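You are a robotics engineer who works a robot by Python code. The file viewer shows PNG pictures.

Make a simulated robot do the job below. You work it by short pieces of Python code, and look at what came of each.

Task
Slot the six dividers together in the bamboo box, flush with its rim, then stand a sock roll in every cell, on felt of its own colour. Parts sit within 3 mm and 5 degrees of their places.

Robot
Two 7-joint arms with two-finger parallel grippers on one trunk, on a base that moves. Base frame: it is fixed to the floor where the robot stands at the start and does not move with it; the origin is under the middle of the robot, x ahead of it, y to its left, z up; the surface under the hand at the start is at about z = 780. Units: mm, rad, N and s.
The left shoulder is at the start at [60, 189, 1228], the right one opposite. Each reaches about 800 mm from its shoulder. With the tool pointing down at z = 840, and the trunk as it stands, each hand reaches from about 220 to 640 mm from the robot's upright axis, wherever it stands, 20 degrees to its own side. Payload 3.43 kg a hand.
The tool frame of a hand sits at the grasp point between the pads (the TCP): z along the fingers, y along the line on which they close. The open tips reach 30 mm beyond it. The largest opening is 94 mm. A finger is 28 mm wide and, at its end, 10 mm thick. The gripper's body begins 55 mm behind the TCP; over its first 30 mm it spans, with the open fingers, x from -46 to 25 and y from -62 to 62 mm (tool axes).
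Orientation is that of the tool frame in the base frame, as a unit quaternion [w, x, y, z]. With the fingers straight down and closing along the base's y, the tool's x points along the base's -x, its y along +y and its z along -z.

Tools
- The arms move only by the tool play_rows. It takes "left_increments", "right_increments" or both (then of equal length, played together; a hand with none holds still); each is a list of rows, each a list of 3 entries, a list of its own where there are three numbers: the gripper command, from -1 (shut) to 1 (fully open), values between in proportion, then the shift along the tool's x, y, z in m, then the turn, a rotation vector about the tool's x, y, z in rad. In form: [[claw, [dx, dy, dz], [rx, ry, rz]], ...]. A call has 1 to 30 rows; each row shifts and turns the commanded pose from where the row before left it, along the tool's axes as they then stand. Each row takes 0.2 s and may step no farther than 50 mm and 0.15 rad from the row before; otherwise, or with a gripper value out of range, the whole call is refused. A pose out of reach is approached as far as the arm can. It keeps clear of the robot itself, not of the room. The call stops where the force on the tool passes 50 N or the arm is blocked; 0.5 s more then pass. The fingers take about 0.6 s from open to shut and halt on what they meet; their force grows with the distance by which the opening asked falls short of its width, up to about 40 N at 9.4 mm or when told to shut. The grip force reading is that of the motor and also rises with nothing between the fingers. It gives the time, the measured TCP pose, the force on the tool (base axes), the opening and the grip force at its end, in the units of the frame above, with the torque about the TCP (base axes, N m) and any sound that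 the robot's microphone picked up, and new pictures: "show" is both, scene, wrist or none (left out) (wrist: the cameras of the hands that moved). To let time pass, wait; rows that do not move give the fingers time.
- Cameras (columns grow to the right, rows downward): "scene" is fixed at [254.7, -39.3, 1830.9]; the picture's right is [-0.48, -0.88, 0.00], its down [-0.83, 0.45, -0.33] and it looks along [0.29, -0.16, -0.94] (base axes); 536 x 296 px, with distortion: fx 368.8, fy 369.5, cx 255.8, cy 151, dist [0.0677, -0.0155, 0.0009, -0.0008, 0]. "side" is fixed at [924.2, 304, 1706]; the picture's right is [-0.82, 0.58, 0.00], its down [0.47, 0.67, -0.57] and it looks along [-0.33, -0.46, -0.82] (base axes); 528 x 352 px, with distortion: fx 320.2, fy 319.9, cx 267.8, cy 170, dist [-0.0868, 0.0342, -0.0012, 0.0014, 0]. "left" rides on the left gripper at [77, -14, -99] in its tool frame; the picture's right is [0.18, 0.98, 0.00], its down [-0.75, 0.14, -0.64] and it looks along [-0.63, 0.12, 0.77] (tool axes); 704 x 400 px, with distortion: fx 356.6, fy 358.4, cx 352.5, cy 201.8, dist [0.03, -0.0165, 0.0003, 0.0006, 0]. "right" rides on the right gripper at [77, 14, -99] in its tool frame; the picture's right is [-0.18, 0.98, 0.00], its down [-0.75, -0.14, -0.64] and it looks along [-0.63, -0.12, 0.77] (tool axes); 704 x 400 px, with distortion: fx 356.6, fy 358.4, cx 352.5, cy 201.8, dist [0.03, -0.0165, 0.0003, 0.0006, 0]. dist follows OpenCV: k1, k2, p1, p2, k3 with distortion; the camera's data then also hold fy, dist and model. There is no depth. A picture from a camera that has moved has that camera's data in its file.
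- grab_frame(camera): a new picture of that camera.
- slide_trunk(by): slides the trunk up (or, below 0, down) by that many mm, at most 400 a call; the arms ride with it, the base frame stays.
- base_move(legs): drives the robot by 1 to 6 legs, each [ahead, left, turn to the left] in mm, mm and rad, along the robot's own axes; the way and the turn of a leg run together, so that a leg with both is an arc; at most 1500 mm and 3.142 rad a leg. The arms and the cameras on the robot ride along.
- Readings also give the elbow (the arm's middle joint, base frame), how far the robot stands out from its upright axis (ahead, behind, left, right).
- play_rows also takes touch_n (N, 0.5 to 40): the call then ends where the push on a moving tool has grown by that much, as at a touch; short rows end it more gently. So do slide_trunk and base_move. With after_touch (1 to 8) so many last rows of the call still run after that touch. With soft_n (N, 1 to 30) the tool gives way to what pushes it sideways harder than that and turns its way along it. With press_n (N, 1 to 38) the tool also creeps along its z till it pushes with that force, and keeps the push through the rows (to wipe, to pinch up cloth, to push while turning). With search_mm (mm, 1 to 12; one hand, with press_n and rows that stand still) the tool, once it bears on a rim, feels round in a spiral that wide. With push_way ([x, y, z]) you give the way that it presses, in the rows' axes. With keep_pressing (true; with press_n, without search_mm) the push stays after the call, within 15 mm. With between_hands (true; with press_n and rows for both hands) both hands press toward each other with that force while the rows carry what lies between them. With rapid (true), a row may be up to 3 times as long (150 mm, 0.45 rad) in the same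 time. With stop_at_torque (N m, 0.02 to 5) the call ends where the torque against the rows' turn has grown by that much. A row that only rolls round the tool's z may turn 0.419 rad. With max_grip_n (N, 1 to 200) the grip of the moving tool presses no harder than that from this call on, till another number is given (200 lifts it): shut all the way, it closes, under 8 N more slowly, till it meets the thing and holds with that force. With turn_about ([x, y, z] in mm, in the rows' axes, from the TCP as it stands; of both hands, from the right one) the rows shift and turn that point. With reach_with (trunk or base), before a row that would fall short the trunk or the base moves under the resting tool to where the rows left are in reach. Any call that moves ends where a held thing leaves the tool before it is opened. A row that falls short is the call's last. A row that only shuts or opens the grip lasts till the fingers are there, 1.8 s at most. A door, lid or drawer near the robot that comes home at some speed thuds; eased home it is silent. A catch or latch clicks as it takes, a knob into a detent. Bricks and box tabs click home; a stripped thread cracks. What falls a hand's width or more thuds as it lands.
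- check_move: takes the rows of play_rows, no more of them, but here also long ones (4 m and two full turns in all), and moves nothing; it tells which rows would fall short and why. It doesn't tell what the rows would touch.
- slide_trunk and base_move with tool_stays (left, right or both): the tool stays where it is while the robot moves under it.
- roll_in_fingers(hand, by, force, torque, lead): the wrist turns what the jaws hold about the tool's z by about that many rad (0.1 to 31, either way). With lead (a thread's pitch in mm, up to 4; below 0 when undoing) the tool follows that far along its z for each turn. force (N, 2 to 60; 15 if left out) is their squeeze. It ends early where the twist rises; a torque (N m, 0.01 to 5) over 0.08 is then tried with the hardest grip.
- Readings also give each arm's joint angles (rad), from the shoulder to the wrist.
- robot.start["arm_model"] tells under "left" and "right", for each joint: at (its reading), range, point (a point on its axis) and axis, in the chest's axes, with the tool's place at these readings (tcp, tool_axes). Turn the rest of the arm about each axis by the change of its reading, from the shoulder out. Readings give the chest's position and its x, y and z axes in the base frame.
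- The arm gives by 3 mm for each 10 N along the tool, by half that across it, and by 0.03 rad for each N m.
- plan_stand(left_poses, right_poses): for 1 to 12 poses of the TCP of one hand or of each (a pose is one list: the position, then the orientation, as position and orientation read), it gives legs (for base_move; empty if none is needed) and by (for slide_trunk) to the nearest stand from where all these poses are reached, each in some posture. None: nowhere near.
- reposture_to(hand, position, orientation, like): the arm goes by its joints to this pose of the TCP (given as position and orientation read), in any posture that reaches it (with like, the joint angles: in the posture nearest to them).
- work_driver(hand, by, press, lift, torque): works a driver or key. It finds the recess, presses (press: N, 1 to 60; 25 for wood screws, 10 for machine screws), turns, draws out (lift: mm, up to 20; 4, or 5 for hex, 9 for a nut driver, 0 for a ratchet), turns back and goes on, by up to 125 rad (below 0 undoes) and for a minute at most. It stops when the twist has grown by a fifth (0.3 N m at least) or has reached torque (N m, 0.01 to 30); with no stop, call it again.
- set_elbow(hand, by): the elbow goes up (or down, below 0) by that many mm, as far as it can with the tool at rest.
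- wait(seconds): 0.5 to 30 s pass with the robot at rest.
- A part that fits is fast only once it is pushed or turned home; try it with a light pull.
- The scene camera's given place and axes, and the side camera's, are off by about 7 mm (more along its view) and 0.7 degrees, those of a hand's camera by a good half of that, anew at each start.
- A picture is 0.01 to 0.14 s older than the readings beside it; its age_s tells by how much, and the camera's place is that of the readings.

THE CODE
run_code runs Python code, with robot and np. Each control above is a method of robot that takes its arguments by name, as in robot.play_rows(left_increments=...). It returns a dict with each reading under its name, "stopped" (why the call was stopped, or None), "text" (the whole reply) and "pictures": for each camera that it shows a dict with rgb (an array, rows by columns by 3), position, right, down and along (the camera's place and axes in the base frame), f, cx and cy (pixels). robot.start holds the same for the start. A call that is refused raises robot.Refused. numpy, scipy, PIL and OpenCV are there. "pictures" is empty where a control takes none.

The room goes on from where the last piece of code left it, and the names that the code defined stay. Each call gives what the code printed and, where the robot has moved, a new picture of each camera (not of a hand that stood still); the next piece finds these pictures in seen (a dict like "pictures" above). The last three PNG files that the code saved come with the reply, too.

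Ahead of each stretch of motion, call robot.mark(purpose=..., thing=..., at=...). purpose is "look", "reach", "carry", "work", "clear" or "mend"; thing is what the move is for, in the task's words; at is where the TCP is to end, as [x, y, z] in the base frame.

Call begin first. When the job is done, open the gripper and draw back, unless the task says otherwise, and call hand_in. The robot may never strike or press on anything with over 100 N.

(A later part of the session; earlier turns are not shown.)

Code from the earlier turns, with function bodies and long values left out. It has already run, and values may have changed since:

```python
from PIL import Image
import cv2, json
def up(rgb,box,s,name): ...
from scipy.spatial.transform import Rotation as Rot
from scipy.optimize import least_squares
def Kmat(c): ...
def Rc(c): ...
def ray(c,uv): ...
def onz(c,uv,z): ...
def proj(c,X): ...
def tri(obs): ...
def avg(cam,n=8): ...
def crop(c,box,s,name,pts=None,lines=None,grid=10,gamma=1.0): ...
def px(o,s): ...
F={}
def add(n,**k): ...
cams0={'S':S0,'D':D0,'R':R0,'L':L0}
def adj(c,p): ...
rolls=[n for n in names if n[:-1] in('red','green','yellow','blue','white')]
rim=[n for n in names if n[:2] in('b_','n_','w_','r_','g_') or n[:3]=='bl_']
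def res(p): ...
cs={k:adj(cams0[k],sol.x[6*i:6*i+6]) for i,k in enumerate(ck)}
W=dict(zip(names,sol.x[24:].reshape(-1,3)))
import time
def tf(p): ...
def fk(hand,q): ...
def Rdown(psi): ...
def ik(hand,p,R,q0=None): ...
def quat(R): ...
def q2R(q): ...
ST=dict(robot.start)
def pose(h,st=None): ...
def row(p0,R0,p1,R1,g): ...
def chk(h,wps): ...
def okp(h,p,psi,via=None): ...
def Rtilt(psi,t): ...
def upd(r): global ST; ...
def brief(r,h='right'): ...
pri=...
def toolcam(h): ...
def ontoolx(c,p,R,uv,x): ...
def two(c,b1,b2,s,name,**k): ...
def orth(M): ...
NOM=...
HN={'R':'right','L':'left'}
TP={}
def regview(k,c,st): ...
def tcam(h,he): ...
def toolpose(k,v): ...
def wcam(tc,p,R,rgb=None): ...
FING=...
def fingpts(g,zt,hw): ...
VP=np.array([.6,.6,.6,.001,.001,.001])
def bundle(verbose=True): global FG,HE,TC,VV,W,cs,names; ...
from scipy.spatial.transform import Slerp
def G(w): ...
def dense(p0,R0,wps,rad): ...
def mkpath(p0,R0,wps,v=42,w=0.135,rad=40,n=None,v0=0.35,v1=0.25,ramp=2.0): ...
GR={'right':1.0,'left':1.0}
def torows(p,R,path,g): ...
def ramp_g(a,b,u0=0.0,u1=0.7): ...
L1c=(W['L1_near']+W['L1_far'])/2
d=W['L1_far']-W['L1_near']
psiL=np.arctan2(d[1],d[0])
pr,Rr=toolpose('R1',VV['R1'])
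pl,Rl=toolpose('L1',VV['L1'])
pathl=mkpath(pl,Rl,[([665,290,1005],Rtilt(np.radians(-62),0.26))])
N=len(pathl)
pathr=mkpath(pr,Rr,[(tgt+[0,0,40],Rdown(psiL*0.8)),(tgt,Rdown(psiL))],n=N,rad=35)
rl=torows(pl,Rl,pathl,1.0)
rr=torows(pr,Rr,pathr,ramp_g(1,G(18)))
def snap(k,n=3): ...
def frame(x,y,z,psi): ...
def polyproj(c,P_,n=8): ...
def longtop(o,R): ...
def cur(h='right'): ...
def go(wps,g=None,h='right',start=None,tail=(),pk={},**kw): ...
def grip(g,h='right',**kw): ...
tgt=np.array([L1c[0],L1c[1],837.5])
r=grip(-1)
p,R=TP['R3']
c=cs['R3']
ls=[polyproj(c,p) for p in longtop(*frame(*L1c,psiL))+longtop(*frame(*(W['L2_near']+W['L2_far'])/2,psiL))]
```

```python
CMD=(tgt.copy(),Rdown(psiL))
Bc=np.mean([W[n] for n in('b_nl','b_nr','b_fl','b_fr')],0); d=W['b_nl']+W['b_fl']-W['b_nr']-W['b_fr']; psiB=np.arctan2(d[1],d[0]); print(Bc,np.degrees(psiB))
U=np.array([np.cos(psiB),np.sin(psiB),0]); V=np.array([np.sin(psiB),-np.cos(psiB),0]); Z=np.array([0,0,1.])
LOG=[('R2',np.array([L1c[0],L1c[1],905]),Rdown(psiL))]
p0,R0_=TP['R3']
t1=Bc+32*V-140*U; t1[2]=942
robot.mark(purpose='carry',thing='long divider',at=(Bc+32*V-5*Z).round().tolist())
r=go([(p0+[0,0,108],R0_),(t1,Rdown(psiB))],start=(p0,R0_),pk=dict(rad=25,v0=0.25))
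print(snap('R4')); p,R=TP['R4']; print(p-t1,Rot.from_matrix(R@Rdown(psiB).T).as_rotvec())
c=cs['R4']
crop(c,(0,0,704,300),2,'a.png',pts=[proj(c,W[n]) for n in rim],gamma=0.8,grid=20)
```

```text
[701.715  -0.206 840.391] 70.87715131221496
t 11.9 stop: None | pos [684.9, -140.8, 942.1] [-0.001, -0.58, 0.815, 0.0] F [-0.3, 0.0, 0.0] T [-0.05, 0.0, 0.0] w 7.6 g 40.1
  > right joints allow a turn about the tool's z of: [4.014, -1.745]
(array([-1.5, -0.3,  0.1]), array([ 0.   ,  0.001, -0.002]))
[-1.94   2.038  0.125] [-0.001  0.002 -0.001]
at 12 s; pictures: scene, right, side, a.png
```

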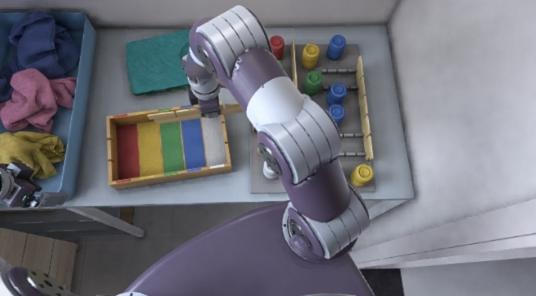

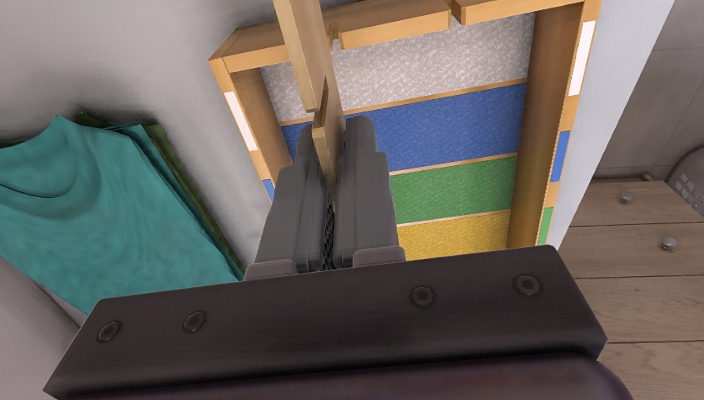

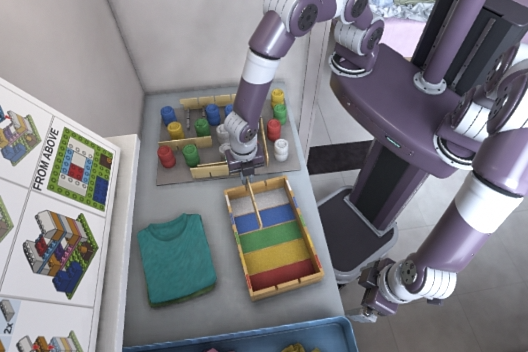

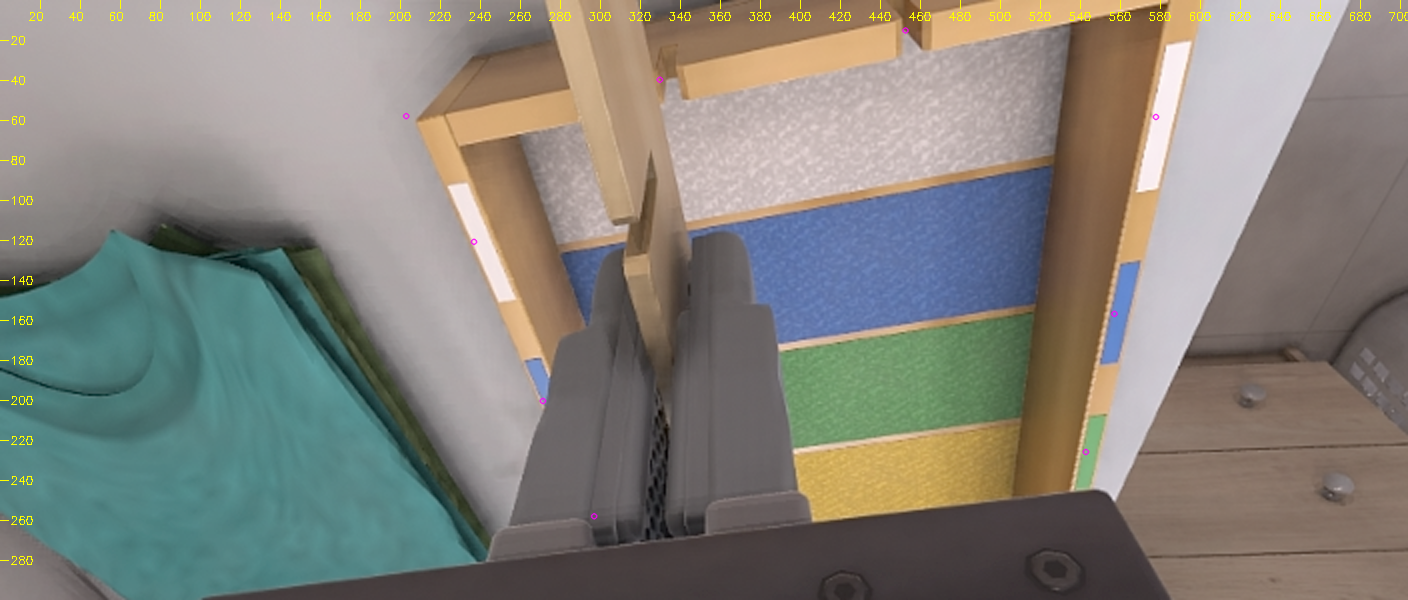

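```python
from scipy.ndimage import map_coordinates, gaussian_filter1d
PR={}  # name -> [value, prior mean, prior sigma]
def par(n,v,s,m=None): PR[n]=[np.array(v,float),np.array(v if m is None else m,float),np.array(s,float)*np.ones(np.shape(v))]
def val(): return {k:v[0] for k,v in PR.items()}
for h in 'SDRL': par('he'+h,HE[h],pri[h],np.zeros(6))
par('fg',[0.5,30,14],[.8,.7,.5])
par('box',[Bc[0],Bc[1],840.5,psiB],[10,10,10,.05])
par('bd',[166.6,158.6,102.6,94.6,56,64,30,20,3,98.6,3.2,61],[1,1,1,1,3,.01,1,.5,.5,1,1,3])  # ao ai bo bi depth pitch felt markl markw marky notch H
def boxsegs(P_):
    ao,ai,bo,bi,dp,pt,fh,ml,mw,ym,nw,H=P_['bd']; S_=[]
    for s in (-1,1):
        xs=[-ai]+[k*pt+t*(ml+1.5) for k in range(-2,3) for t in(-1,1)]+[ai]
        for a,b in zip(xs[::2],xs[1::2]):
            S_+= [((a,s*bo,0),(b,s*bo,0)),((a,s*bi,0),(b,s*bi,0))]
        ys=[-bi,-pt/2-nw,-pt/2+nw,pt/2-nw,pt/2+nw,bi]
        for a,b in zip(ys[::2],ys[1::2]):
            S_+= [((s*ao,a,0),(s*ao,b,0)),((s*ai,a,0),(s*ai,b,0))]
        for k in range(-2,3):
            for t in(-1,1):
                S_+=[((k*pt+t*ml,s*ym-mw,.2),(k*pt+t*ml,s*ym+mw,.2))]
        S_+=[((-ai,s*bi,-dp),(ai,s*bi,-dp)),((s*ai,-bi,-dp),(s*ai,bi,-dp))]
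    for k in range(-2,2):
        S_+=[((k*pt+fh,-bi,-dp),(k*pt+fh,bi,-dp)),(((k+1)*pt-fh,-bi,-dp),((k+1)*pt-fh,bi,-dp))]
    return np.array(S_,float)
def boxframe(P_,n='box'): b=P_[n]; return frame(*b)
def boxsolids(P_,n='box'):
    ao,ai,bo,bi,dp=P_['bd'][:5]; o,R=boxframe(P_,n)
    return [(o,R,np.array(l),np.array(h)) for l,h in [((-ao,bi,-62),(ao,bo,0)),((-ao,-bo,-62),(ao,-bi,0)),((ai,-bi,-62),(ao,bi,0)),((-ao,-bi,-62),(-ai,bi,0))]]
def handsolids(p,R,w):
    g=w/2; B=[((-15,g-2.5,-50),(15,g+11.5,31)),((-15,g-2.5,-50),(15,g+16,4)),((-15,-g-11.5,-50),(15,-g+2.5,31)),((-15,-g-16,-50),(15,-g+2.5,4)),
      ((-16,g,-60),(17,g+18,-42)),((-16,-g-18,-60),(17,-g,-42)),((-46,-63,-140),(26,63,-54))]
    return [(p,R,np.array(l),np.array(h)) for l,h in B]
def occl(cp,X,solids,eps=1.0):
    hid=np.zeros(len(X),bool)
    for o,R,lo,hi in solids:
        a=(cp-o)@R; d=(X-o)@R-a; L=np.linalg.norm(d,axis=1); d=np.where(np.abs(d)<1e-9,1e-9,d)
        t0=(lo-a)/d;t1=(hi-a)/d; tn=np.minimum(t0,t1).max(1); tx=np.maximum(t0,t1).min(1)
        hid|=(tn<np.minimum(tx,1-eps/L)-0.05/L)&(tx>0)
    return hid
WID={'R':93.9,'R1':93.9,'L':93.9,'L1':93.9,'L2':93.9,'R2':18,'R3':7.6,'R4':7.6}
for k in TP: par('v'+k,VV[k],VP,np.zeros(6))
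def camof(P_,k):
    if k[0] in'SD': c=adj(cams0[k],P_['he'+k[0]]); return c
    return wcam(tcam(k[0],P_['he'+k[0]]),*toolpose(k,P_['v'+k]),cams0[k]['rgb'])
def findedges(c,segs,solids,rng=3.0,step=2.5,thr=5,marg=2.0,end=1.5):
    img=c['rgb'].astype(np.float32); out=[]; Hh,Ww=img.shape[:2]
    for i,(a,b) in enumerate(segs):
        t=np.linspace(0,1,400); X=a+(b-a)*t[:,None]; pc=(X-c['position'])@Rc(c).T
        ok=(pc[:,2]>15)&(np.abs(pc[:,0])<1.15*pc[:,2])&(np.abs(pc[:,1])<0.7*pc[:,2])
        if ok.sum()<3: continue
        X=X[ok]; uv=proj(c,X); s=np.r_[0,np.cumsum(np.linalg.norm(np.diff(uv,axis=0),axis=1))]
        if s[-1]<2*end+.5: continue
        m=max(1,int((s[-1]-2*end)/step)); ss=end+(np.arange(m)+.5)*(s[-1]-2*end)/m
        Xs=np.c_[[np.interp(ss,s,X[:,j]) for j in range(3)]].T; q=proj(c,Xs); tg=proj(c,Xs+(b-a)/np.linalg.norm(b-a)*.2)-q
        tg/=np.linalg.norm(tg,axis=1)[:,None]; nm=np.c_[-tg[:,1],tg[:,0]]
        ok=(q>rng+2).all(1)&(q<[Ww-3-rng,Hh-3-rng]).all(1)&~occl(c['position'],Xs,solids)
        if marg:
            dist=np.linalg.norm(Xs-c['position'],axis=1)[:,None]; Xn=Xs-(Xs-c['position'])/dist*12
            for dv in (c['right'],-c['right'],c['down'],-c['down']): ok&=~occl(c['position'],Xn+dv*dist*marg/c['f'],solids,0)
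        if not ok.any(): continue
        q,tg,nm=q[ok],tg[ok],nm[ok]; ds=np.arange(-rng-2,rng+2.01,.25); ts=np.array([-1.,0,1])
        g=q[:,None,None,:]+nm[:,None,None,:]*ds[None,:,None,None]+tg[:,None,None,:]*ts[None,None,:,None]
        pr=cv2.remap(img,g[...,0].reshape(len(q),-1).astype(np.float32),g[...,1].reshape(len(q),-1).astype(np.float32),cv2.INTER_CUBIC).reshape(len(q),len(ds),3,3).mean(2)
        gm=np.linalg.norm(gaussian_filter1d(pr,2.0,axis=1,order=1),axis=2)*4
        for j in range(len(q)):
            y=gm[j]; pk=[n for n in range(8,len(ds)-8) if y[n]>=y[n-1] and y[n]>y[n+1] and y[n]>thr]
            if not pk: continue
            n=max(pk,key=lambda n:y[n]*np.exp(-.5*(ds[n]/(rng*.6))**2))
            off=ds[n]+.25*.5*(y[n-1]-y[n+1])/(y[n-1]-2*y[n]+y[n+1])
            out.append((i,*(q[j]+nm[j]*off),y[n]))
    return np.array(out).reshape(-1,4)
EO={}  # (view,model) -> (seg idx, normalised rays, weights, uv)
MOD={'box':lambda P_,k:(lambda o,R:boxsegs(P_)@R.T+o)(*boxframe(P_))}
def solidsof(P_,k,m):
    S_=list(boxsolids(P_)) 
    if k[0] in'RL': S_+=handsolids(*toolpose(k,P_['v'+k]),WID[k])
    for f in XS.get(k,[]): S_+=f(P_,k)
    return S_
XS={}
def extract(k,m,sel=None,**kw):
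    P_=val(); c=camof(P_,k); e=findedges(c,MOD[m](P_,k),solidsof(P_,k,m),**kw)
    if sel is not None: e=e[sel(e)]
    if not len(e): EO.pop((k,m),None); return 0
    n=cv2.undistortPoints(e[:,1:3].reshape(-1,1,2).copy(),Kmat(c),np.array(c['dist'],float)).reshape(-1,2)
    ii=e[:,0].astype(int); cnt=np.bincount(ii)[ii]
    EO[k,m]=(ii,np.c_[n,np.ones(len(n))],np.minimum(1,e[:,3]/12)/np.sqrt(1+cnt/6),e[:,1:3]); return len(e)
def eres(c,segs,ii,n):
    s=(segs-c['position'])@Rc(c).T; l=np.cross(s[:,0],s[:,1]); l/=np.linalg.norm(l[:,:2],axis=1)[:,None]+1e-12
    return (l[ii]*n).sum(1)*c['f']
def rob(r): return np.sign(r)*np.sqrt(2*np.log1p(r*r/2)+1e-14)
EXTRA={}
def solve(free,keys=None,extra=(),sig=0.3):
    keys=list(EO) if keys is None else keys
    P0=val(); sz=[P0[n].size for n in free]; ix=np.r_[0,np.cumsum(sz)]
    sg=np.concatenate([PR[n][2].ravel() for n in free]); x0=np.concatenate([P0[n].ravel() for n in free]); mu=np.concatenate([PR[n][1].ravel() for n in free])
    def un(z):
        x=x0+z*sg; P_=dict(P0); P_.update({n:x[ix[i]:ix[i+1]] for i,n in enumerate(free)}); return P_,x
    def res(z):
        P_,x=un(z); r=[(x-mu)/sg]; cc={}
        for k,m in keys:
            if k not in cc: cc[k]=camof(P_,k)
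            ii,n,w,_=EO[k,m]; r.append(rob(eres(cc[k],MOD[m](P_,k),ii,n)/sig)*w)
        for e in extra: r.append(EXTRA[e](P_))
        return np.concatenate(r)
    so=least_squares(res,np.zeros(len(x0)),diff_step=None,x_scale='jac',max_nfev=30,ftol=1e-6)
    P_,x=un(so.x)
    for n in free: PR[n][0]=P_[n].copy()
    sd=np.sqrt(np.diag(np.linalg.inv(so.jac.T@so.jac)))*sg
    return {n:sd[ix[i]:ix[i+1]] for i,n in enumerate(free)}
def report(keys=None):
    P_=val()
    for k,m in (keys or EO):
        ii,n,w,_=EO[k,m]; r=eres(camof(P_,k),MOD[m](P_,k),ii,n); print(k,m,len(r),'med|r| %.2f  >0.7px %.2f'%(np.median(abs(r)),np.mean(abs(r)>.7)))
def showfit(k,ms,box,s,name,gamma=0.8,pts=True):
    P_=val(); c=camof(P_,k); ls=[]; so=solidsof(P_,k,None)
    for m in ms:
        for a,b in MOD[m](P_,k):
            X=np.linspace(a,b,60); pc=(X-c['position'])@Rc(c).T
            ok=(pc[:,2]>15)&(np.abs(pc[:,0])<1.15*pc[:,2])&(np.abs(pc[:,1])<0.7*pc[:,2])&~occl(c['position'],X,so)
            uv=proj(c,X); ls+=[uv[j:j+2] for j in range(0,59) if ok[j] and ok[j+1]]
    crop(c,box,s,name,lines=ls,gamma=gamma,grid=20)
    if pts:
        im=np.array(Image.open(name))
        for m in ms:
            if (k,m) in EO:
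                for u,v in EO[k,m][3]: cv2.circle(im,(int(((u-box[0]+.5)*s-.5)*16),int(((v-box[1]+.5)*s-.5)*16)),18,(255,0,0),-1,cv2.LINE_AA,4)
        Image.fromarray(im).save(name)
crop(cs['R4'],(190,0,400,210),6,'a.png',gamma=.8)
crop(cs['R4'],(420,0,620,260),5,'b.png',gamma=.8)
```

```text
at 12 s; pictures: a.png, b.png
```

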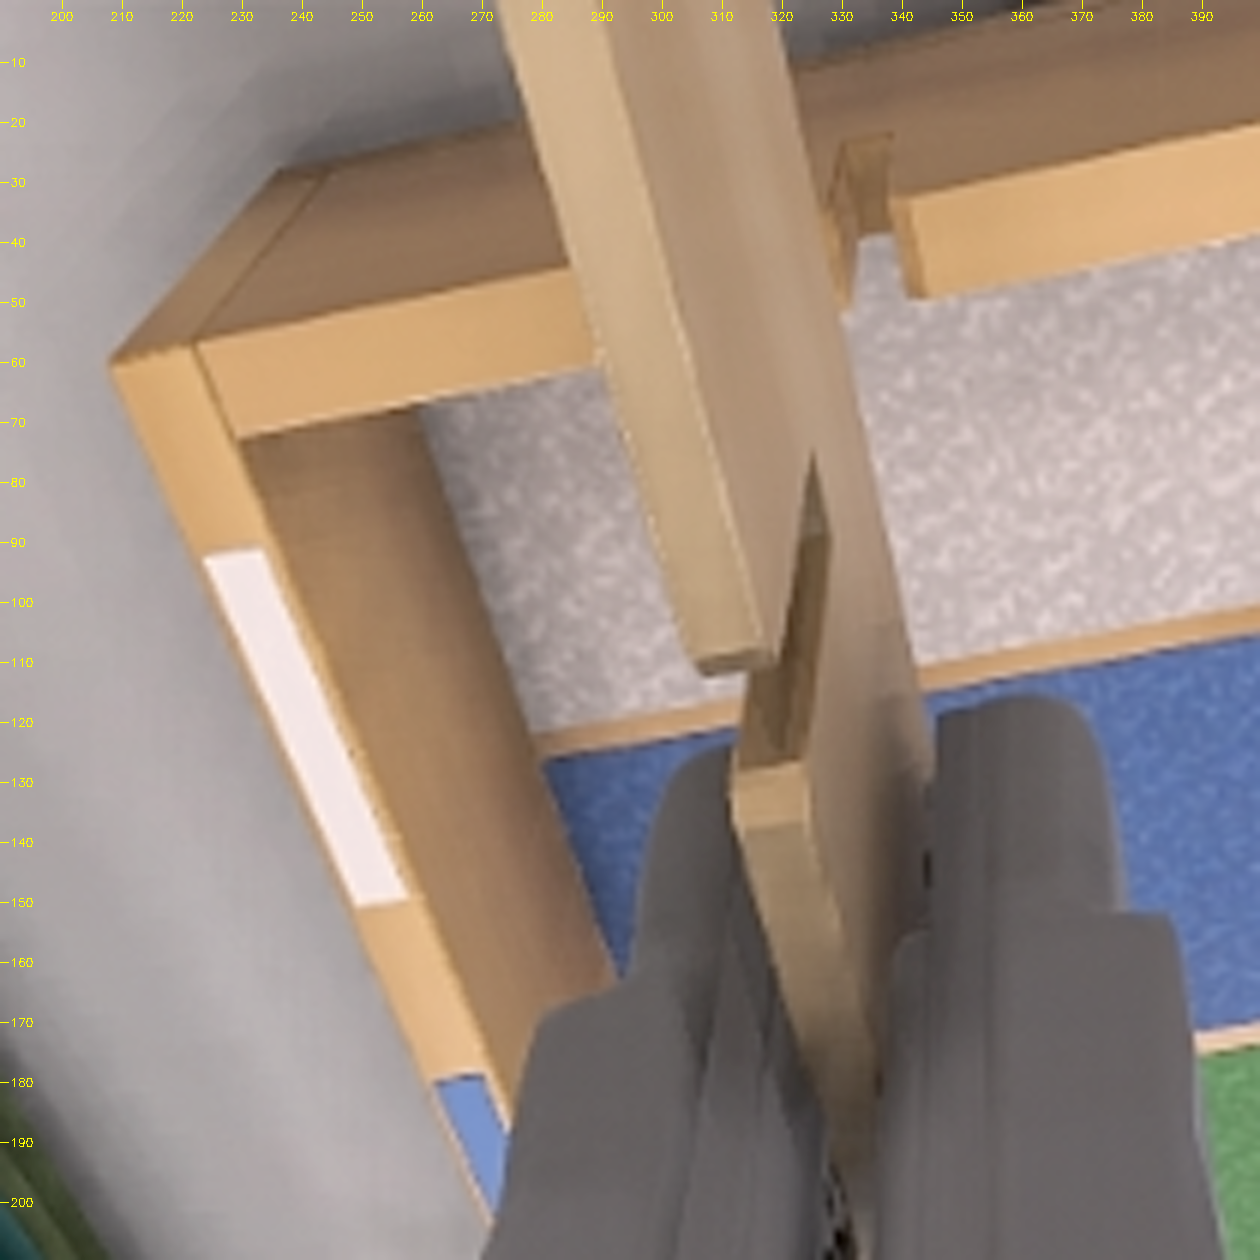

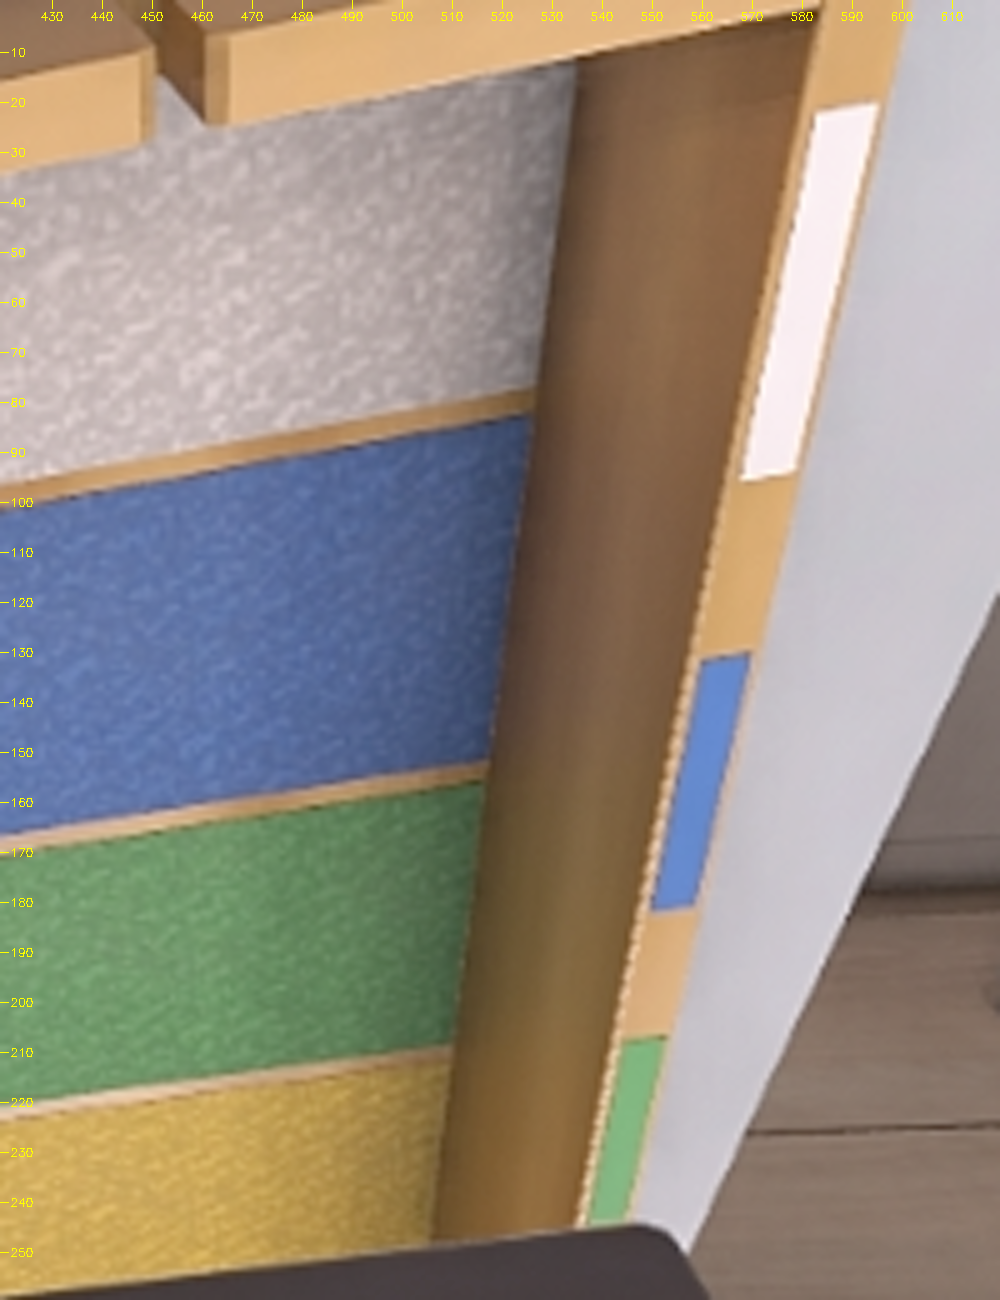

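```python
a4=px((190,0),6); b4=px((420,0),5); b2=px((380,0),3); c2=px((0,30),3)
add('b_fr',R4=a4(107,362));add('w_f',R4=a4(308,729));add('w_n',R4=b4(808,295));add('bl_n',R4=b4(699,783));add('n_nr',R4=b4(183,88))
add('blue3',R2=b2(299,122));add('blue2',R2=b2(211,577));add('green2',R2=b2(597,683));add('sC_near',R2=b2(893,448))
add('b_nl',L2=c2(820,174));add('bb_nl',L2=c2(856,42));add('b_fl',L2=c2(1172,545));add('r_f',L2=c2(1086,569));add('w_n',L2=c2(274,507));add('g_f',L2=c2(853,642));add('b_nr',L2=c2(214,528));add('bb_nr',L2=c2(286,411));add('n_nl',L2=c2(963,341));add('n_fl',L2=c2(1069,451))
add('blue3',R3=(563.5,118.5))
bundle()
for h in 'SDRL': PR['he'+h][0]=HE[h].copy()
for k in TP: PR['v'+k][0]=VV[k].copy()
Bc=np.mean([W[n] for n in('b_nl','b_nr','b_fl','b_fr')],0); d=W['b_nl']+W['b_fl']-W['b_nr']-W['b_fr']; psiB=np.arctan2(d[1],d[0]); print(Bc,np.degrees(psiB))
PR['box'][0]=np.r_[Bc,psiB]; PR['bd'][0][10]=PR['bd'][1][10]=4.5
# held long divider, in the tool frame: x along, z down
par('ld',[2,2.5,2,28,56,64],[.3,.5,.5,3,3,.01])  # half thick, half slot, chamfer, slot depth, height, pitch
par('g1',[-1,0,-6,0,0,0],[3,1,3,.02,.02,.02])
def longsegs(P_):
    t,s,ch,sd,H,pt=P_['ld']; S_=[]
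    xs=[-166]+[k*pt+e*(s+ch) for k in(-1.5,-.5,.5,1.5) for e in(-1,1)]+[166]
    for a,b in zip(xs[::2],xs[1::2]): S_+=[((a,-t,0),(b,-t,0)),((a,t,0),(b,t,0))]
    for x in xs[1:-1]: S_.append(((x,-t,0),(x,t,0)))
    for k in(-1.5,-.5,.5,1.5):
        for e in(-1,1):
            x=k*pt+e*s; S_+=[((x,-t,ch),(x,t,ch)),((x,t,ch),(x,t,sd))]
        S_.append(((k*pt-s,t,sd),(k*pt+s,t,sd)))
    S_.append(((-157,t,H),(157,t,H)))
    return np.array(S_,float)
def heldframe(P_,k,g):
    p,R=toolpose(k,P_['v'+k]); q=P_[g]; return p+R@q[:3],R@Rot.from_rotvec(q[3:]).as_matrix()
MOD['g1']=lambda P_,k:(lambda o,R:longsegs(P_)@R.T+o)(*heldframe(P_,k,'g1'))
def heldsolid(g,L=166): return lambda P_,k:[(*heldframe(P_,k,g),np.array([-L,-1.9,.1]),np.array([L,1.9,P_['ld'][4]-.1]))]
XS['R4']=[heldsolid('g1')]
showfit('R4',['box','g1'],(190,0,620,270),3,'a.png')
showfit('R4',['g1'],(260,0,360,210),6,'b.png')
showfit('L1',['box'],(0,0,420,270),3,'c.png')
```

```text
{'S': array([-2.0151,  4.2988,  0.3838, -0.0023,  0.0054, -0.0102]), 'D': array([ 0.164 ,  4.4069,  2.5098, -0.0042,  0.0019, -0.0003]), 'R': array([ 2.3877,  5.1189, -1.4586, -0.0008, -0.0039, -0.0019]), 'L': array([ 5.0377,  2.7843, -4.482 , -0.0026,  0.0022,  0.0028])} 
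 {'R': array([ 0.146 , -0.0932,  0.3197,  0.    , -0.0001,  0.0004]), 'L': array([-0.0177,  0.3429,  0.0998,  0.0003, -0.0001,  0.0001]), 'R1': array([ 0.348 , -0.2358,  0.2563,  0.0004, -0.0001, -0.0005]), 'L1': array([-0.3098, -0.6309, -0.2001, -0.0003,  0.0001, -0.0002]), 'R2': array([-0.2324, -0.3744, -0.7705, -0.0002,  0.0002,  0.    ]), 'L2': array([-0.1566,  0.1699,  0.2042,  0.    ,  0.    ,  0.0001]), 'R3': array([-0.1849,  0.9449,  0.0254, -0.0001, -0.    ,  0.    ]), 'R4': array([ 0.4287, -0.2636,  0.1781,  0.    , -0.0001, -0.0002])} 
 [47.6837 30.3406 13.9932] 72.62244363001825
[[-0.1, -0.0], [0.5, 1.3], [0.2, 0.1], [0.0, -1.7]]
[[0.0, -0.2], [0.2, -0.0], [0.5, 0.7], [-0.6, -0.1]]
[699.543  -0.528 843.254] 70.98246808421715
at 12 s; pictures: a.png, b.png, c.png
```

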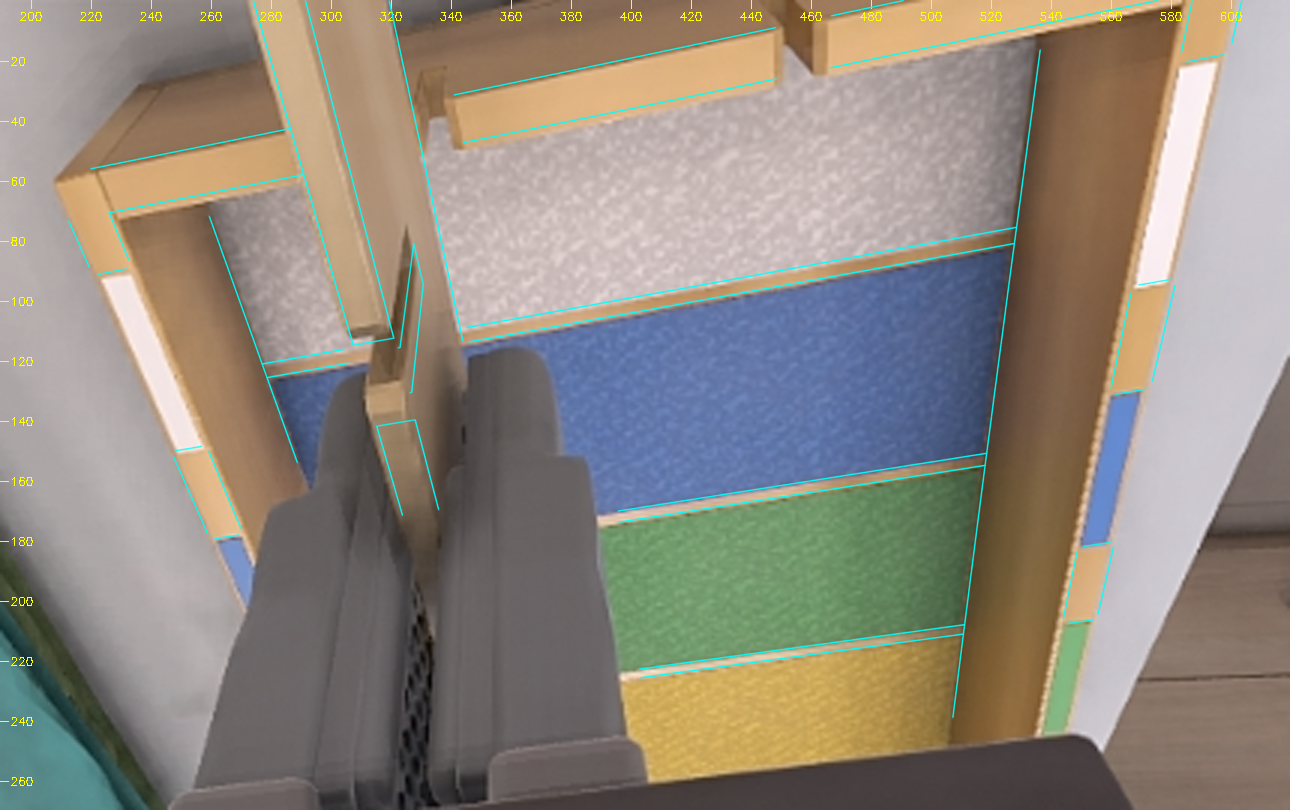

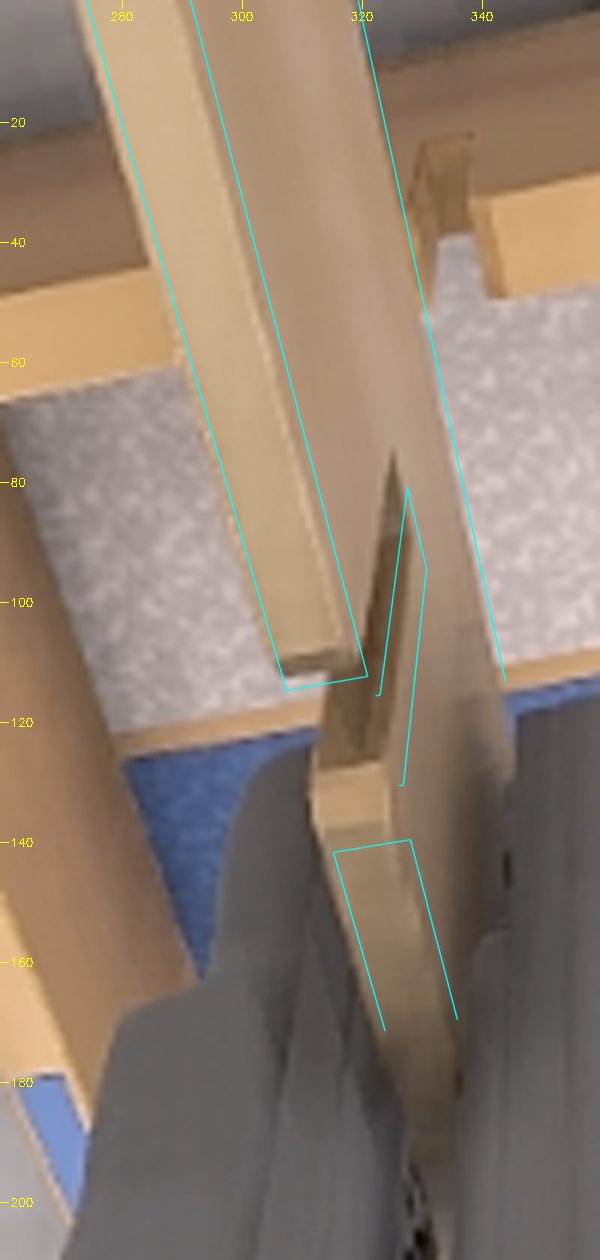

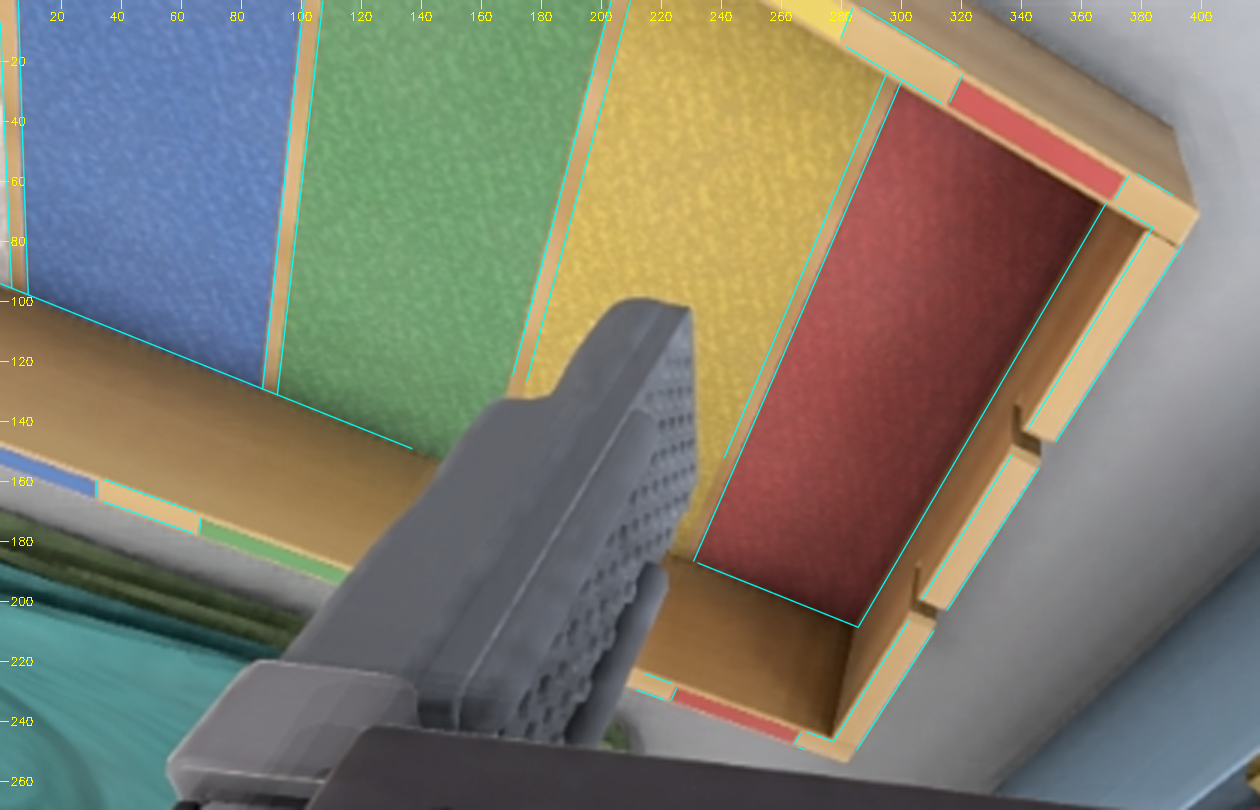

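```python
PR['bd'][2][5]=0.4
for rng in (3.5,2.0):
    for k in ('L1','L2','R4'): extract(k,'box',rng=rng)
    for k in ('L1','L2','R4'):
        s0=PR['v'+k][2].copy(); PR['v'+k][2]=s0*5; solve(['v'+k],[(k,'box')],sig=.6); PR['v'+k][2]=s0
for k in ('L1','L2','R4'): PR['v'+k][2]=VP*5
solve(['bd','vL1','vL2','vR4'],sig=.4)
for k in ('L1','L2','R4'): extract(k,'box',rng=1.5)
sd=solve(['bd','vL1','vL2','vR4']); print(PR['bd'][0],sd['bd']); report()
for k in ('L1','L2','R4'): PR['v'+k][2]=VP.copy(); print(k,PR['v'+k][0])
# hand-picked corners of the held divider's slot
GP={'g1':[('R4',a4(697,657),lambda t,s,ch,sd:(32+s+ch,-t,0)),('R4',a4(767,646),lambda t,s,ch,sd:(32+s+ch,t,0)),('R4',a4(741,832),lambda t,s,ch,sd:(32-s-ch,-t,0)),('R4',a4(811,820),lambda t,s,ch,sd:(32-s-ch,t,0)),
 ('R4',a4(733,772),lambda t,s,ch,sd:(32-s,-t,ch)),('R4',a4(803,760),lambda t,s,ch,sd:(32-s,t,ch)),('R4',a4(812,450),lambda t,s,ch,sd:(32+s,t,sd)),('R4',a4(830,537),lambda t,s,ch,sd:(32-s,t,sd))]}
def gpres(g):
    def f(P_):
        r=[]
        for k,uv,fn in GP[g]:
            o,R=heldframe(P_,k,g); r.append((proj(camof(P_,k),o+R@np.array(fn(*P_['ld'][:4])))-uv)/0.4)
        return np.concatenate(r)
    return f
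EXTRA['g1']=gpres('g1')
PR['g1'][2]=np.array([3,1,1.5,.006,.006,.006]); PR['g1'][1][2]=-8.5
solve(['g1','ld'],[],['g1']); print(PR['g1'][0],PR['ld'][0],EXTRA['g1'](val()))
extract('R4','g1',rng=2.5,thr=3); sd=solve(['g1','ld'],[('R4','g1')],['g1']); print(PR['g1'][0],PR['ld'][0],sd); report()
showfit('R4',['box','g1'],(190,0,620,270),3,'a.png')
showfit('R4',['g1'],(260,0,360,210),6,'b.png')
```

```text
[166.868 157.962 102.602  94.049  55.574  63.914  30.028  20.033   3.     98.6     4.5    61.   ] [0.443 0.42  0.28  0.257 0.181 0.171 0.087 0.071 0.5   1.    1.    3.   ]
L1 box 686 med|r| 0.09  >0.7px 0.03
L2 box 383 med|r| 0.11  >0.7px 0.05
R4 box 728 med|r| 0.10  >0.7px 0.00
L1 [-0.869 -1.     1.156  0.004  0.001  0.   ]
L2 [-0.609  0.574  0.727  0.002 -0.001 -0.   ]
R4 [-0.359 -1.221  1.44  -0.001 -0.002 -0.002]
[ 1.586 -0.125 -8.22   0.002  0.     0.005] [ 1.736  2.514  2.092 29.088 56.    64.   ] [-1.611  0.402 -0.424 -0.228  0.586 -0.473  0.124 -0.131  0.955  0.056  0.416  0.319 -0.251  0.54   0.376 -0.463]
[ 1.632 -0.121 -8.251  0.002  0.001  0.002] [ 1.864  2.522  2.059 28.93  56.    64.   ] {'g1': array([0.684, 0.291, 1.367, 0.003, 0.005, 0.002]), 'ld': array([0.035, 0.064, 0.067, 0.659, 3.   , 0.01 ])}
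L1 box 686 med|r| 0.09  >0.7px 0.03
L2 box 383 med|r| 0.11  >0.7px 0.05
R4 box 728 med|r| 0.10  >0.7px 0.00
R4 g1 125 med|r| 0.20  >0.7px 0.07
at 12 s; pictures: a.png, b.png
```

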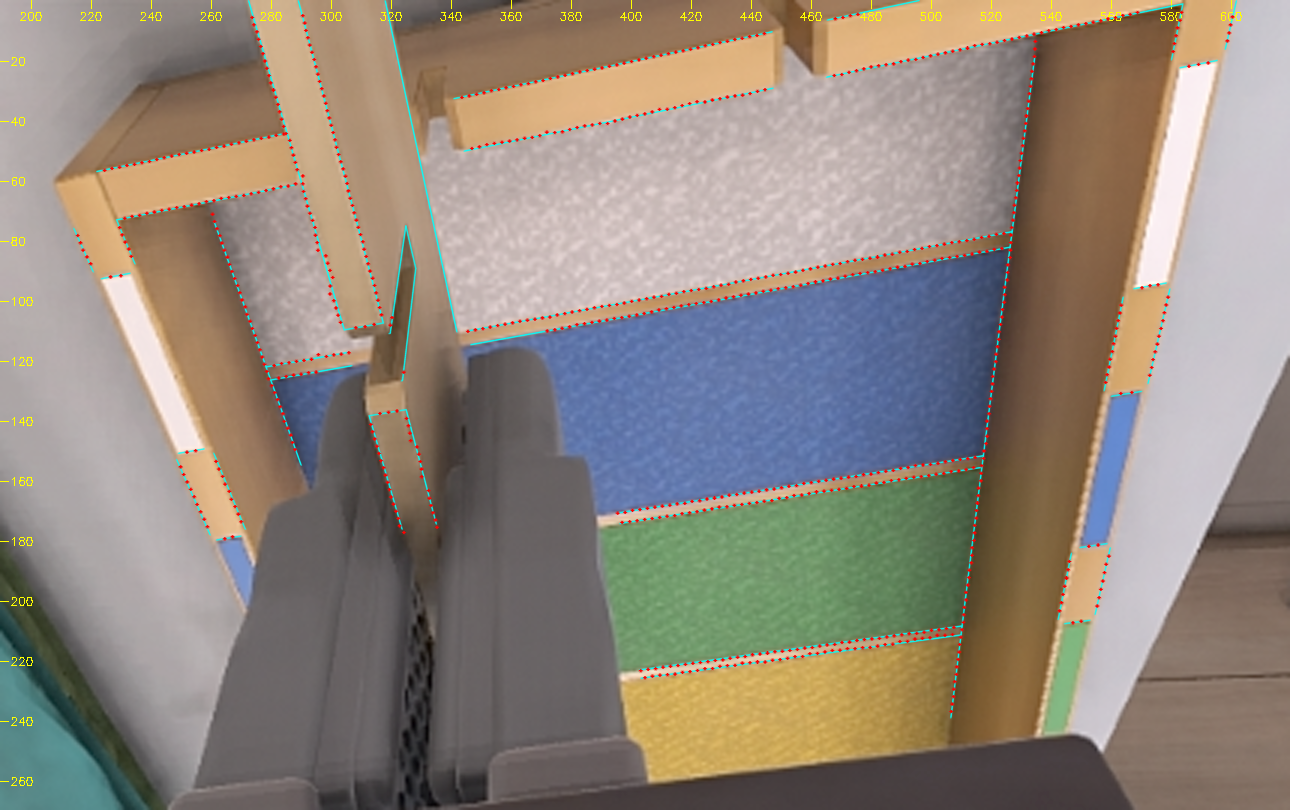

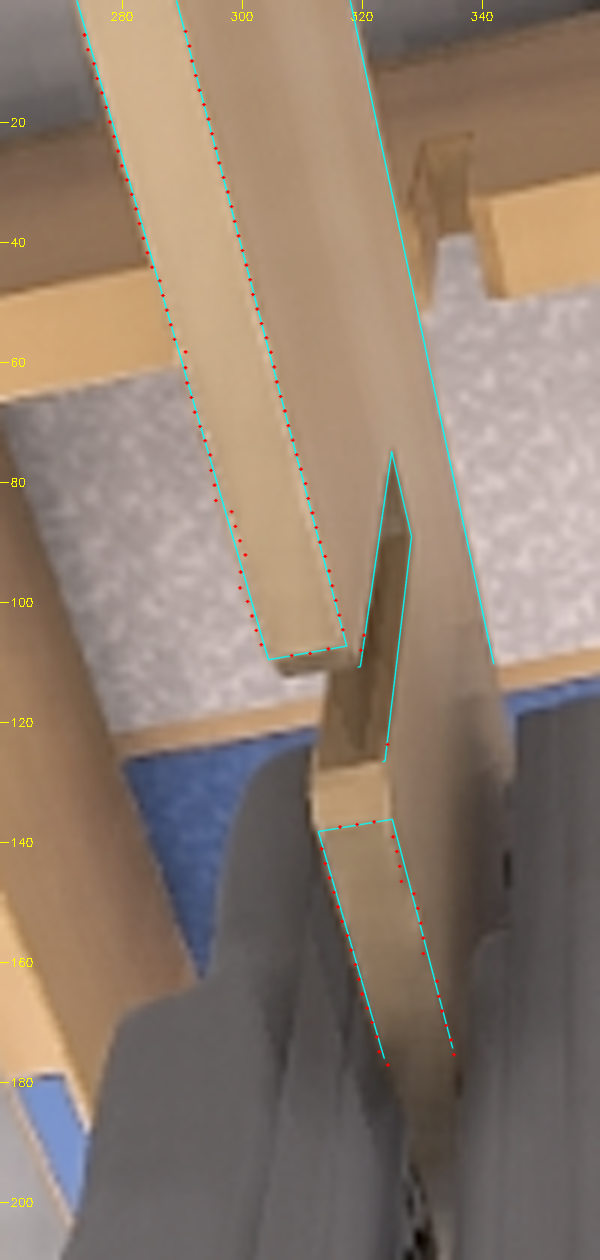

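```python
_fe=findedges
def extract(k,m,sel=None,**kw):
    P_=val(); c=camof(P_,k); segs=MOD[m](P_,k); so=solidsof(P_,k,m)
    own=OWN[m](P_,k) if m in OWN else []
    isown=lambda s:any(np.allclose(s[0],o[0]) and np.allclose(s[2],o[2]) for o in own)
    e=findedges(c,segs,[s for s in so if not isown(s)],**kw)
    if own and len(e):
        mid=segs.mean(1); hid=occl(c['position'],mid,own,eps=1.5); e=e[~hid[e[:,0].astype(int)]]
    if sel is not None: e=e[sel(e)]
    if not len(e): EO.pop((k,m),None); return 0
    n=cv2.undistortPoints(e[:,1:3].reshape(-1,1,2).copy(),Kmat(c),np.array(c['dist'],float)).reshape(-1,2)
    ii=e[:,0].astype(int); cnt=np.bincount(ii)[ii]
    EO[k,m]=(ii,np.c_[n,np.ones(len(n))],np.minimum(1,e[:,3]/12)/np.sqrt(1+cnt/6),e[:,1:3]); return len(e)
OWN={'g1':heldsolid('g1')}
def statframe(q): return q[:3],Rdown(q[3])@Rot.from_rotvec([q[4],0,0]).as_matrix()
def statsolid(n,L=166): return lambda P_,k:[(*statframe(P_[n]),np.array([-L,-1.85,.1]),np.array([L,1.85,P_['ld'][4]-.1]))]
def rollsolids(P_,k,skip=()): return [(W[n],np.eye(3),np.array([-24,-24,-78]),np.array([24,24,1])) for n in rolls if n not in skip]
for n,a in (('r1','L1'),('r2','L2')):
    par(n,np.r_[(W[a+'_near']+W[a+'_far'])/2,psiL,0],[5,5,5,.01,.01])
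    MOD[n]=(lambda n:lambda P_,k:(lambda o,R:longsegs(P_)@R.T+o)(*statframe(P_[n])))(n); OWN[n]=statsolid(n)
for k in ('R','R1','R2'): XS[k]=[statsolid('r1'),statsolid('r2'),rollsolids]
XS['R3']=[heldsolid('g1'),statsolid('r2')]
FING2=[('R',93.9,FING['R']),('L',93.9,FING['L'])]
def fres(P_):
    g,zt,hw=P_['fg']; r=[]
    for h,w,uv in FING2: r.append(((proj(tcam(h,P_['he'+h]),fingpts(w/2+g,zt,hw))-uv)/[[.6],[1.5],[.6],[1.5]]).ravel())
    r.append(((proj(tcam('R',P_['heR']),fingpts(9+g,zt,hw))[[0,2]]-[(311.9,124.2),(358.6,115.6)])/.7).ravel())
    return np.concatenate(r)
EXTRA['fing']=fres
PN=[n for n in F if sum(k[0] in 'RL' for k in F[n])>=1 and (n in rolls or n[0]=='s')]+['red1','yellow3','white3','mat_nl','mat_fl']
par('W',np.concatenate([W[n] for n in PN]),20)
def pres(P_):
    X=P_['W'].reshape(-1,3); r=[]
    for k in cams0:
        ii=[i for i,n in enumerate(PN) if k in F[n]]
        if ii: r.append(rob(((proj(camof(P_,k),X[ii])-[F[PN[i]][k] for i in ii])/(0.4 if k in'SD' else 0.8)).ravel()))
    z=X[[i for i,n in enumerate(PN) if n in rolls],2]; r.append((z-z.mean())/.4)
    r.append([(P_['r1'][2]-P_['r2'][2])/.1])
    return np.concatenate(r)
EXTRA['pts']=pres
for k in ('R','R1','R2','R3'):
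    ms=['r2'] if k=='R3' else ['r1','r2']
    print(k,[extract(k,m,rng=3.5,thr=4) for m in ms])
print(extract('R3','g1',rng=2,thr=3),extract('R4','g1',rng=2,thr=3),extract('S','box',rng=1.2,step=2,marg=0),extract('D','box',rng=1.2,step=2,marg=0))
def allfree(extra=()): return ['heR','heL','heS','heD','fg','box','bd','ld','r1','r2','g1','W']+['v'+k for k in TP]+list(extra)
t0=time.time(); sd=solve(allfree(),extra=['fing','pts','g1'],sig=.6)
for k,m in list(EO):
    if m!='box': extract(k,m,rng=1.8,thr=3)
sd=solve(allfree(),extra=['fing','pts','g1']); print(time.time()-t0)
def dump(ns,sd=None):
    with np.printoptions(precision=4):
        for n in ns: print(n,PR[n][0],'' if sd is None or n not in sd else sd[n].round(4))
dump([n for n in allfree() if n!='W'],sd); report()
showfit('R2',['r1','r2'],(220,0,400,280),4,'a.png');showfit('R3',['g1','r2'],(120,0,400,280),4,'b.png');showfit('R',['r1','r2'],(270,0,440,280),4,'c.png')
```

```text
R [158, 170]
R1 [159, 162]
R2 [154, 172]
R3 [244]
199 198 355 371
64.77591228485107
heR [ 2.6867  5.2157 -1.8078 -0.0001 -0.0047 -0.0012] [0.3591 0.2484 0.7055 0.0012 0.001  0.0011]
heL [ 5.2534  2.3651 -4.9136 -0.0055  0.0027  0.0023] [0.3797 0.2502 0.74   0.0009 0.001  0.0012]
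heS [-4.0896  3.0447  0.191  -0.0033  0.0067 -0.0103] [2.4728 2.4737 1.3589 0.0023 0.0022 0.0011]
heD [-0.49    3.7073  1.5394 -0.0053  0.0024 -0.0009] [2.405  2.4961 1.3306 0.0024 0.0023 0.0015]
fg [ 0.7544 30.2729 14.1445] [0.1748 0.6082 0.1844]
box [700.0213  -0.1786 842.6722   1.2397] [0.4034 0.3466 0.7344 0.001 ]
bd [166.8995 157.967  102.6158  94.0591  55.5573  63.9267  30.038   20.0407   3.0001  98.6      4.5     61.    ] [0.19   0.1803 0.1324 0.1204 0.1167 0.0751 0.0474 0.0531 0.5    1.     1.     3.    ]
ld [ 1.9282  2.5139  1.9845 28.4052 57.1688 63.9999] [0.0129 0.0333 0.0406 0.2841 0.616  0.0099]
r1 [ 543.4701 -533.2415  845.5132   -0.4839    0.0074] [0.4465 0.3498 0.838  0.0013 0.0022]
r2 [ 528.5338 -561.4007  845.5367   -0.4838    0.0099] [0.4441 0.3763 0.8314 0.0013 0.0031]
g1 [ 2.2834 -0.0027 -9.3681  0.0028  0.0042  0.0029] [0.4274 0.1991 0.8406 0.0018 0.0037 0.0016]
vR [-0.2406  0.0538  0.1065  0.0002  0.0002  0.0003] [0.3722 0.3807 0.4101 0.0009 0.001  0.0007]
vL [-0. -0.  0. -0. -0. -0.] [0.6   0.6   0.6   0.001 0.001 0.001]
vR1 [ 0.9738  0.1337  0.0798 -0.     -0.0002  0.0002] [0.3368 0.3455 0.4123 0.0009 0.0009 0.0008]
vL1 [-0.2023 -0.4318  0.0165  0.0007  0.0001  0.0002] [0.3924 0.3893 0.4198 0.0008 0.0009 0.0008]
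vR2 [-0.3158 -0.353  -0.8125  0.0004 -0.0001  0.0007] [0.3174 0.3228 0.3445 0.0009 0.0009 0.0008]
vL2 [-0.2521  0.5886 -0.2133 -0.0002  0.0005 -0.0003] [0.4395 0.5048 0.4406 0.0009 0.0008 0.0008]
vR3 [-0.337   0.558   0.5023 -0.0006 -0.0005 -0.0013] [0.3231 0.3581 0.3725 0.0009 0.0009 0.0009]
vR4 [ 0.325  -0.7079  0.4139 -0.0007 -0.0004 -0.    ] [0.3761 0.4503 0.4347 0.0009 0.0009 0.0009]
L1 box 686 med|r| 0.08  >0.7px 0.03
L2 box 383 med|r| 0.12  >0.7px 0.05
R4 box 728 med|r| 0.11  >0.7px 0.00
R4 g1 198 med|r| 0.16  >0.7px 0.05
R r1 155 med|r| 0.06  >0.7px 0.00
R r2 169 med|r| 0.07  >0.7px 0.01
R1 r1 157 med|r| 0.14  >0.7px 0.04
R1 r2 160 med|r| 0.10  >0.7px 0.02
R2 r1 154 med|r| 0.19  >0.7px 0.10
R2 r2 173 med|r| 0.10  >0.7px 0.01
R3 r2 282 med|r| 0.36  >0.7px 0.20
R3 g1 199 med|r| 0.19  >0.7px 0.05
S box 355 med|r| 0.18  >0.7px 0.11
D box 371 med|r| 0.22  >0.7px 0.07
at 12 s; pictures: a.png, b.png, c.png
```

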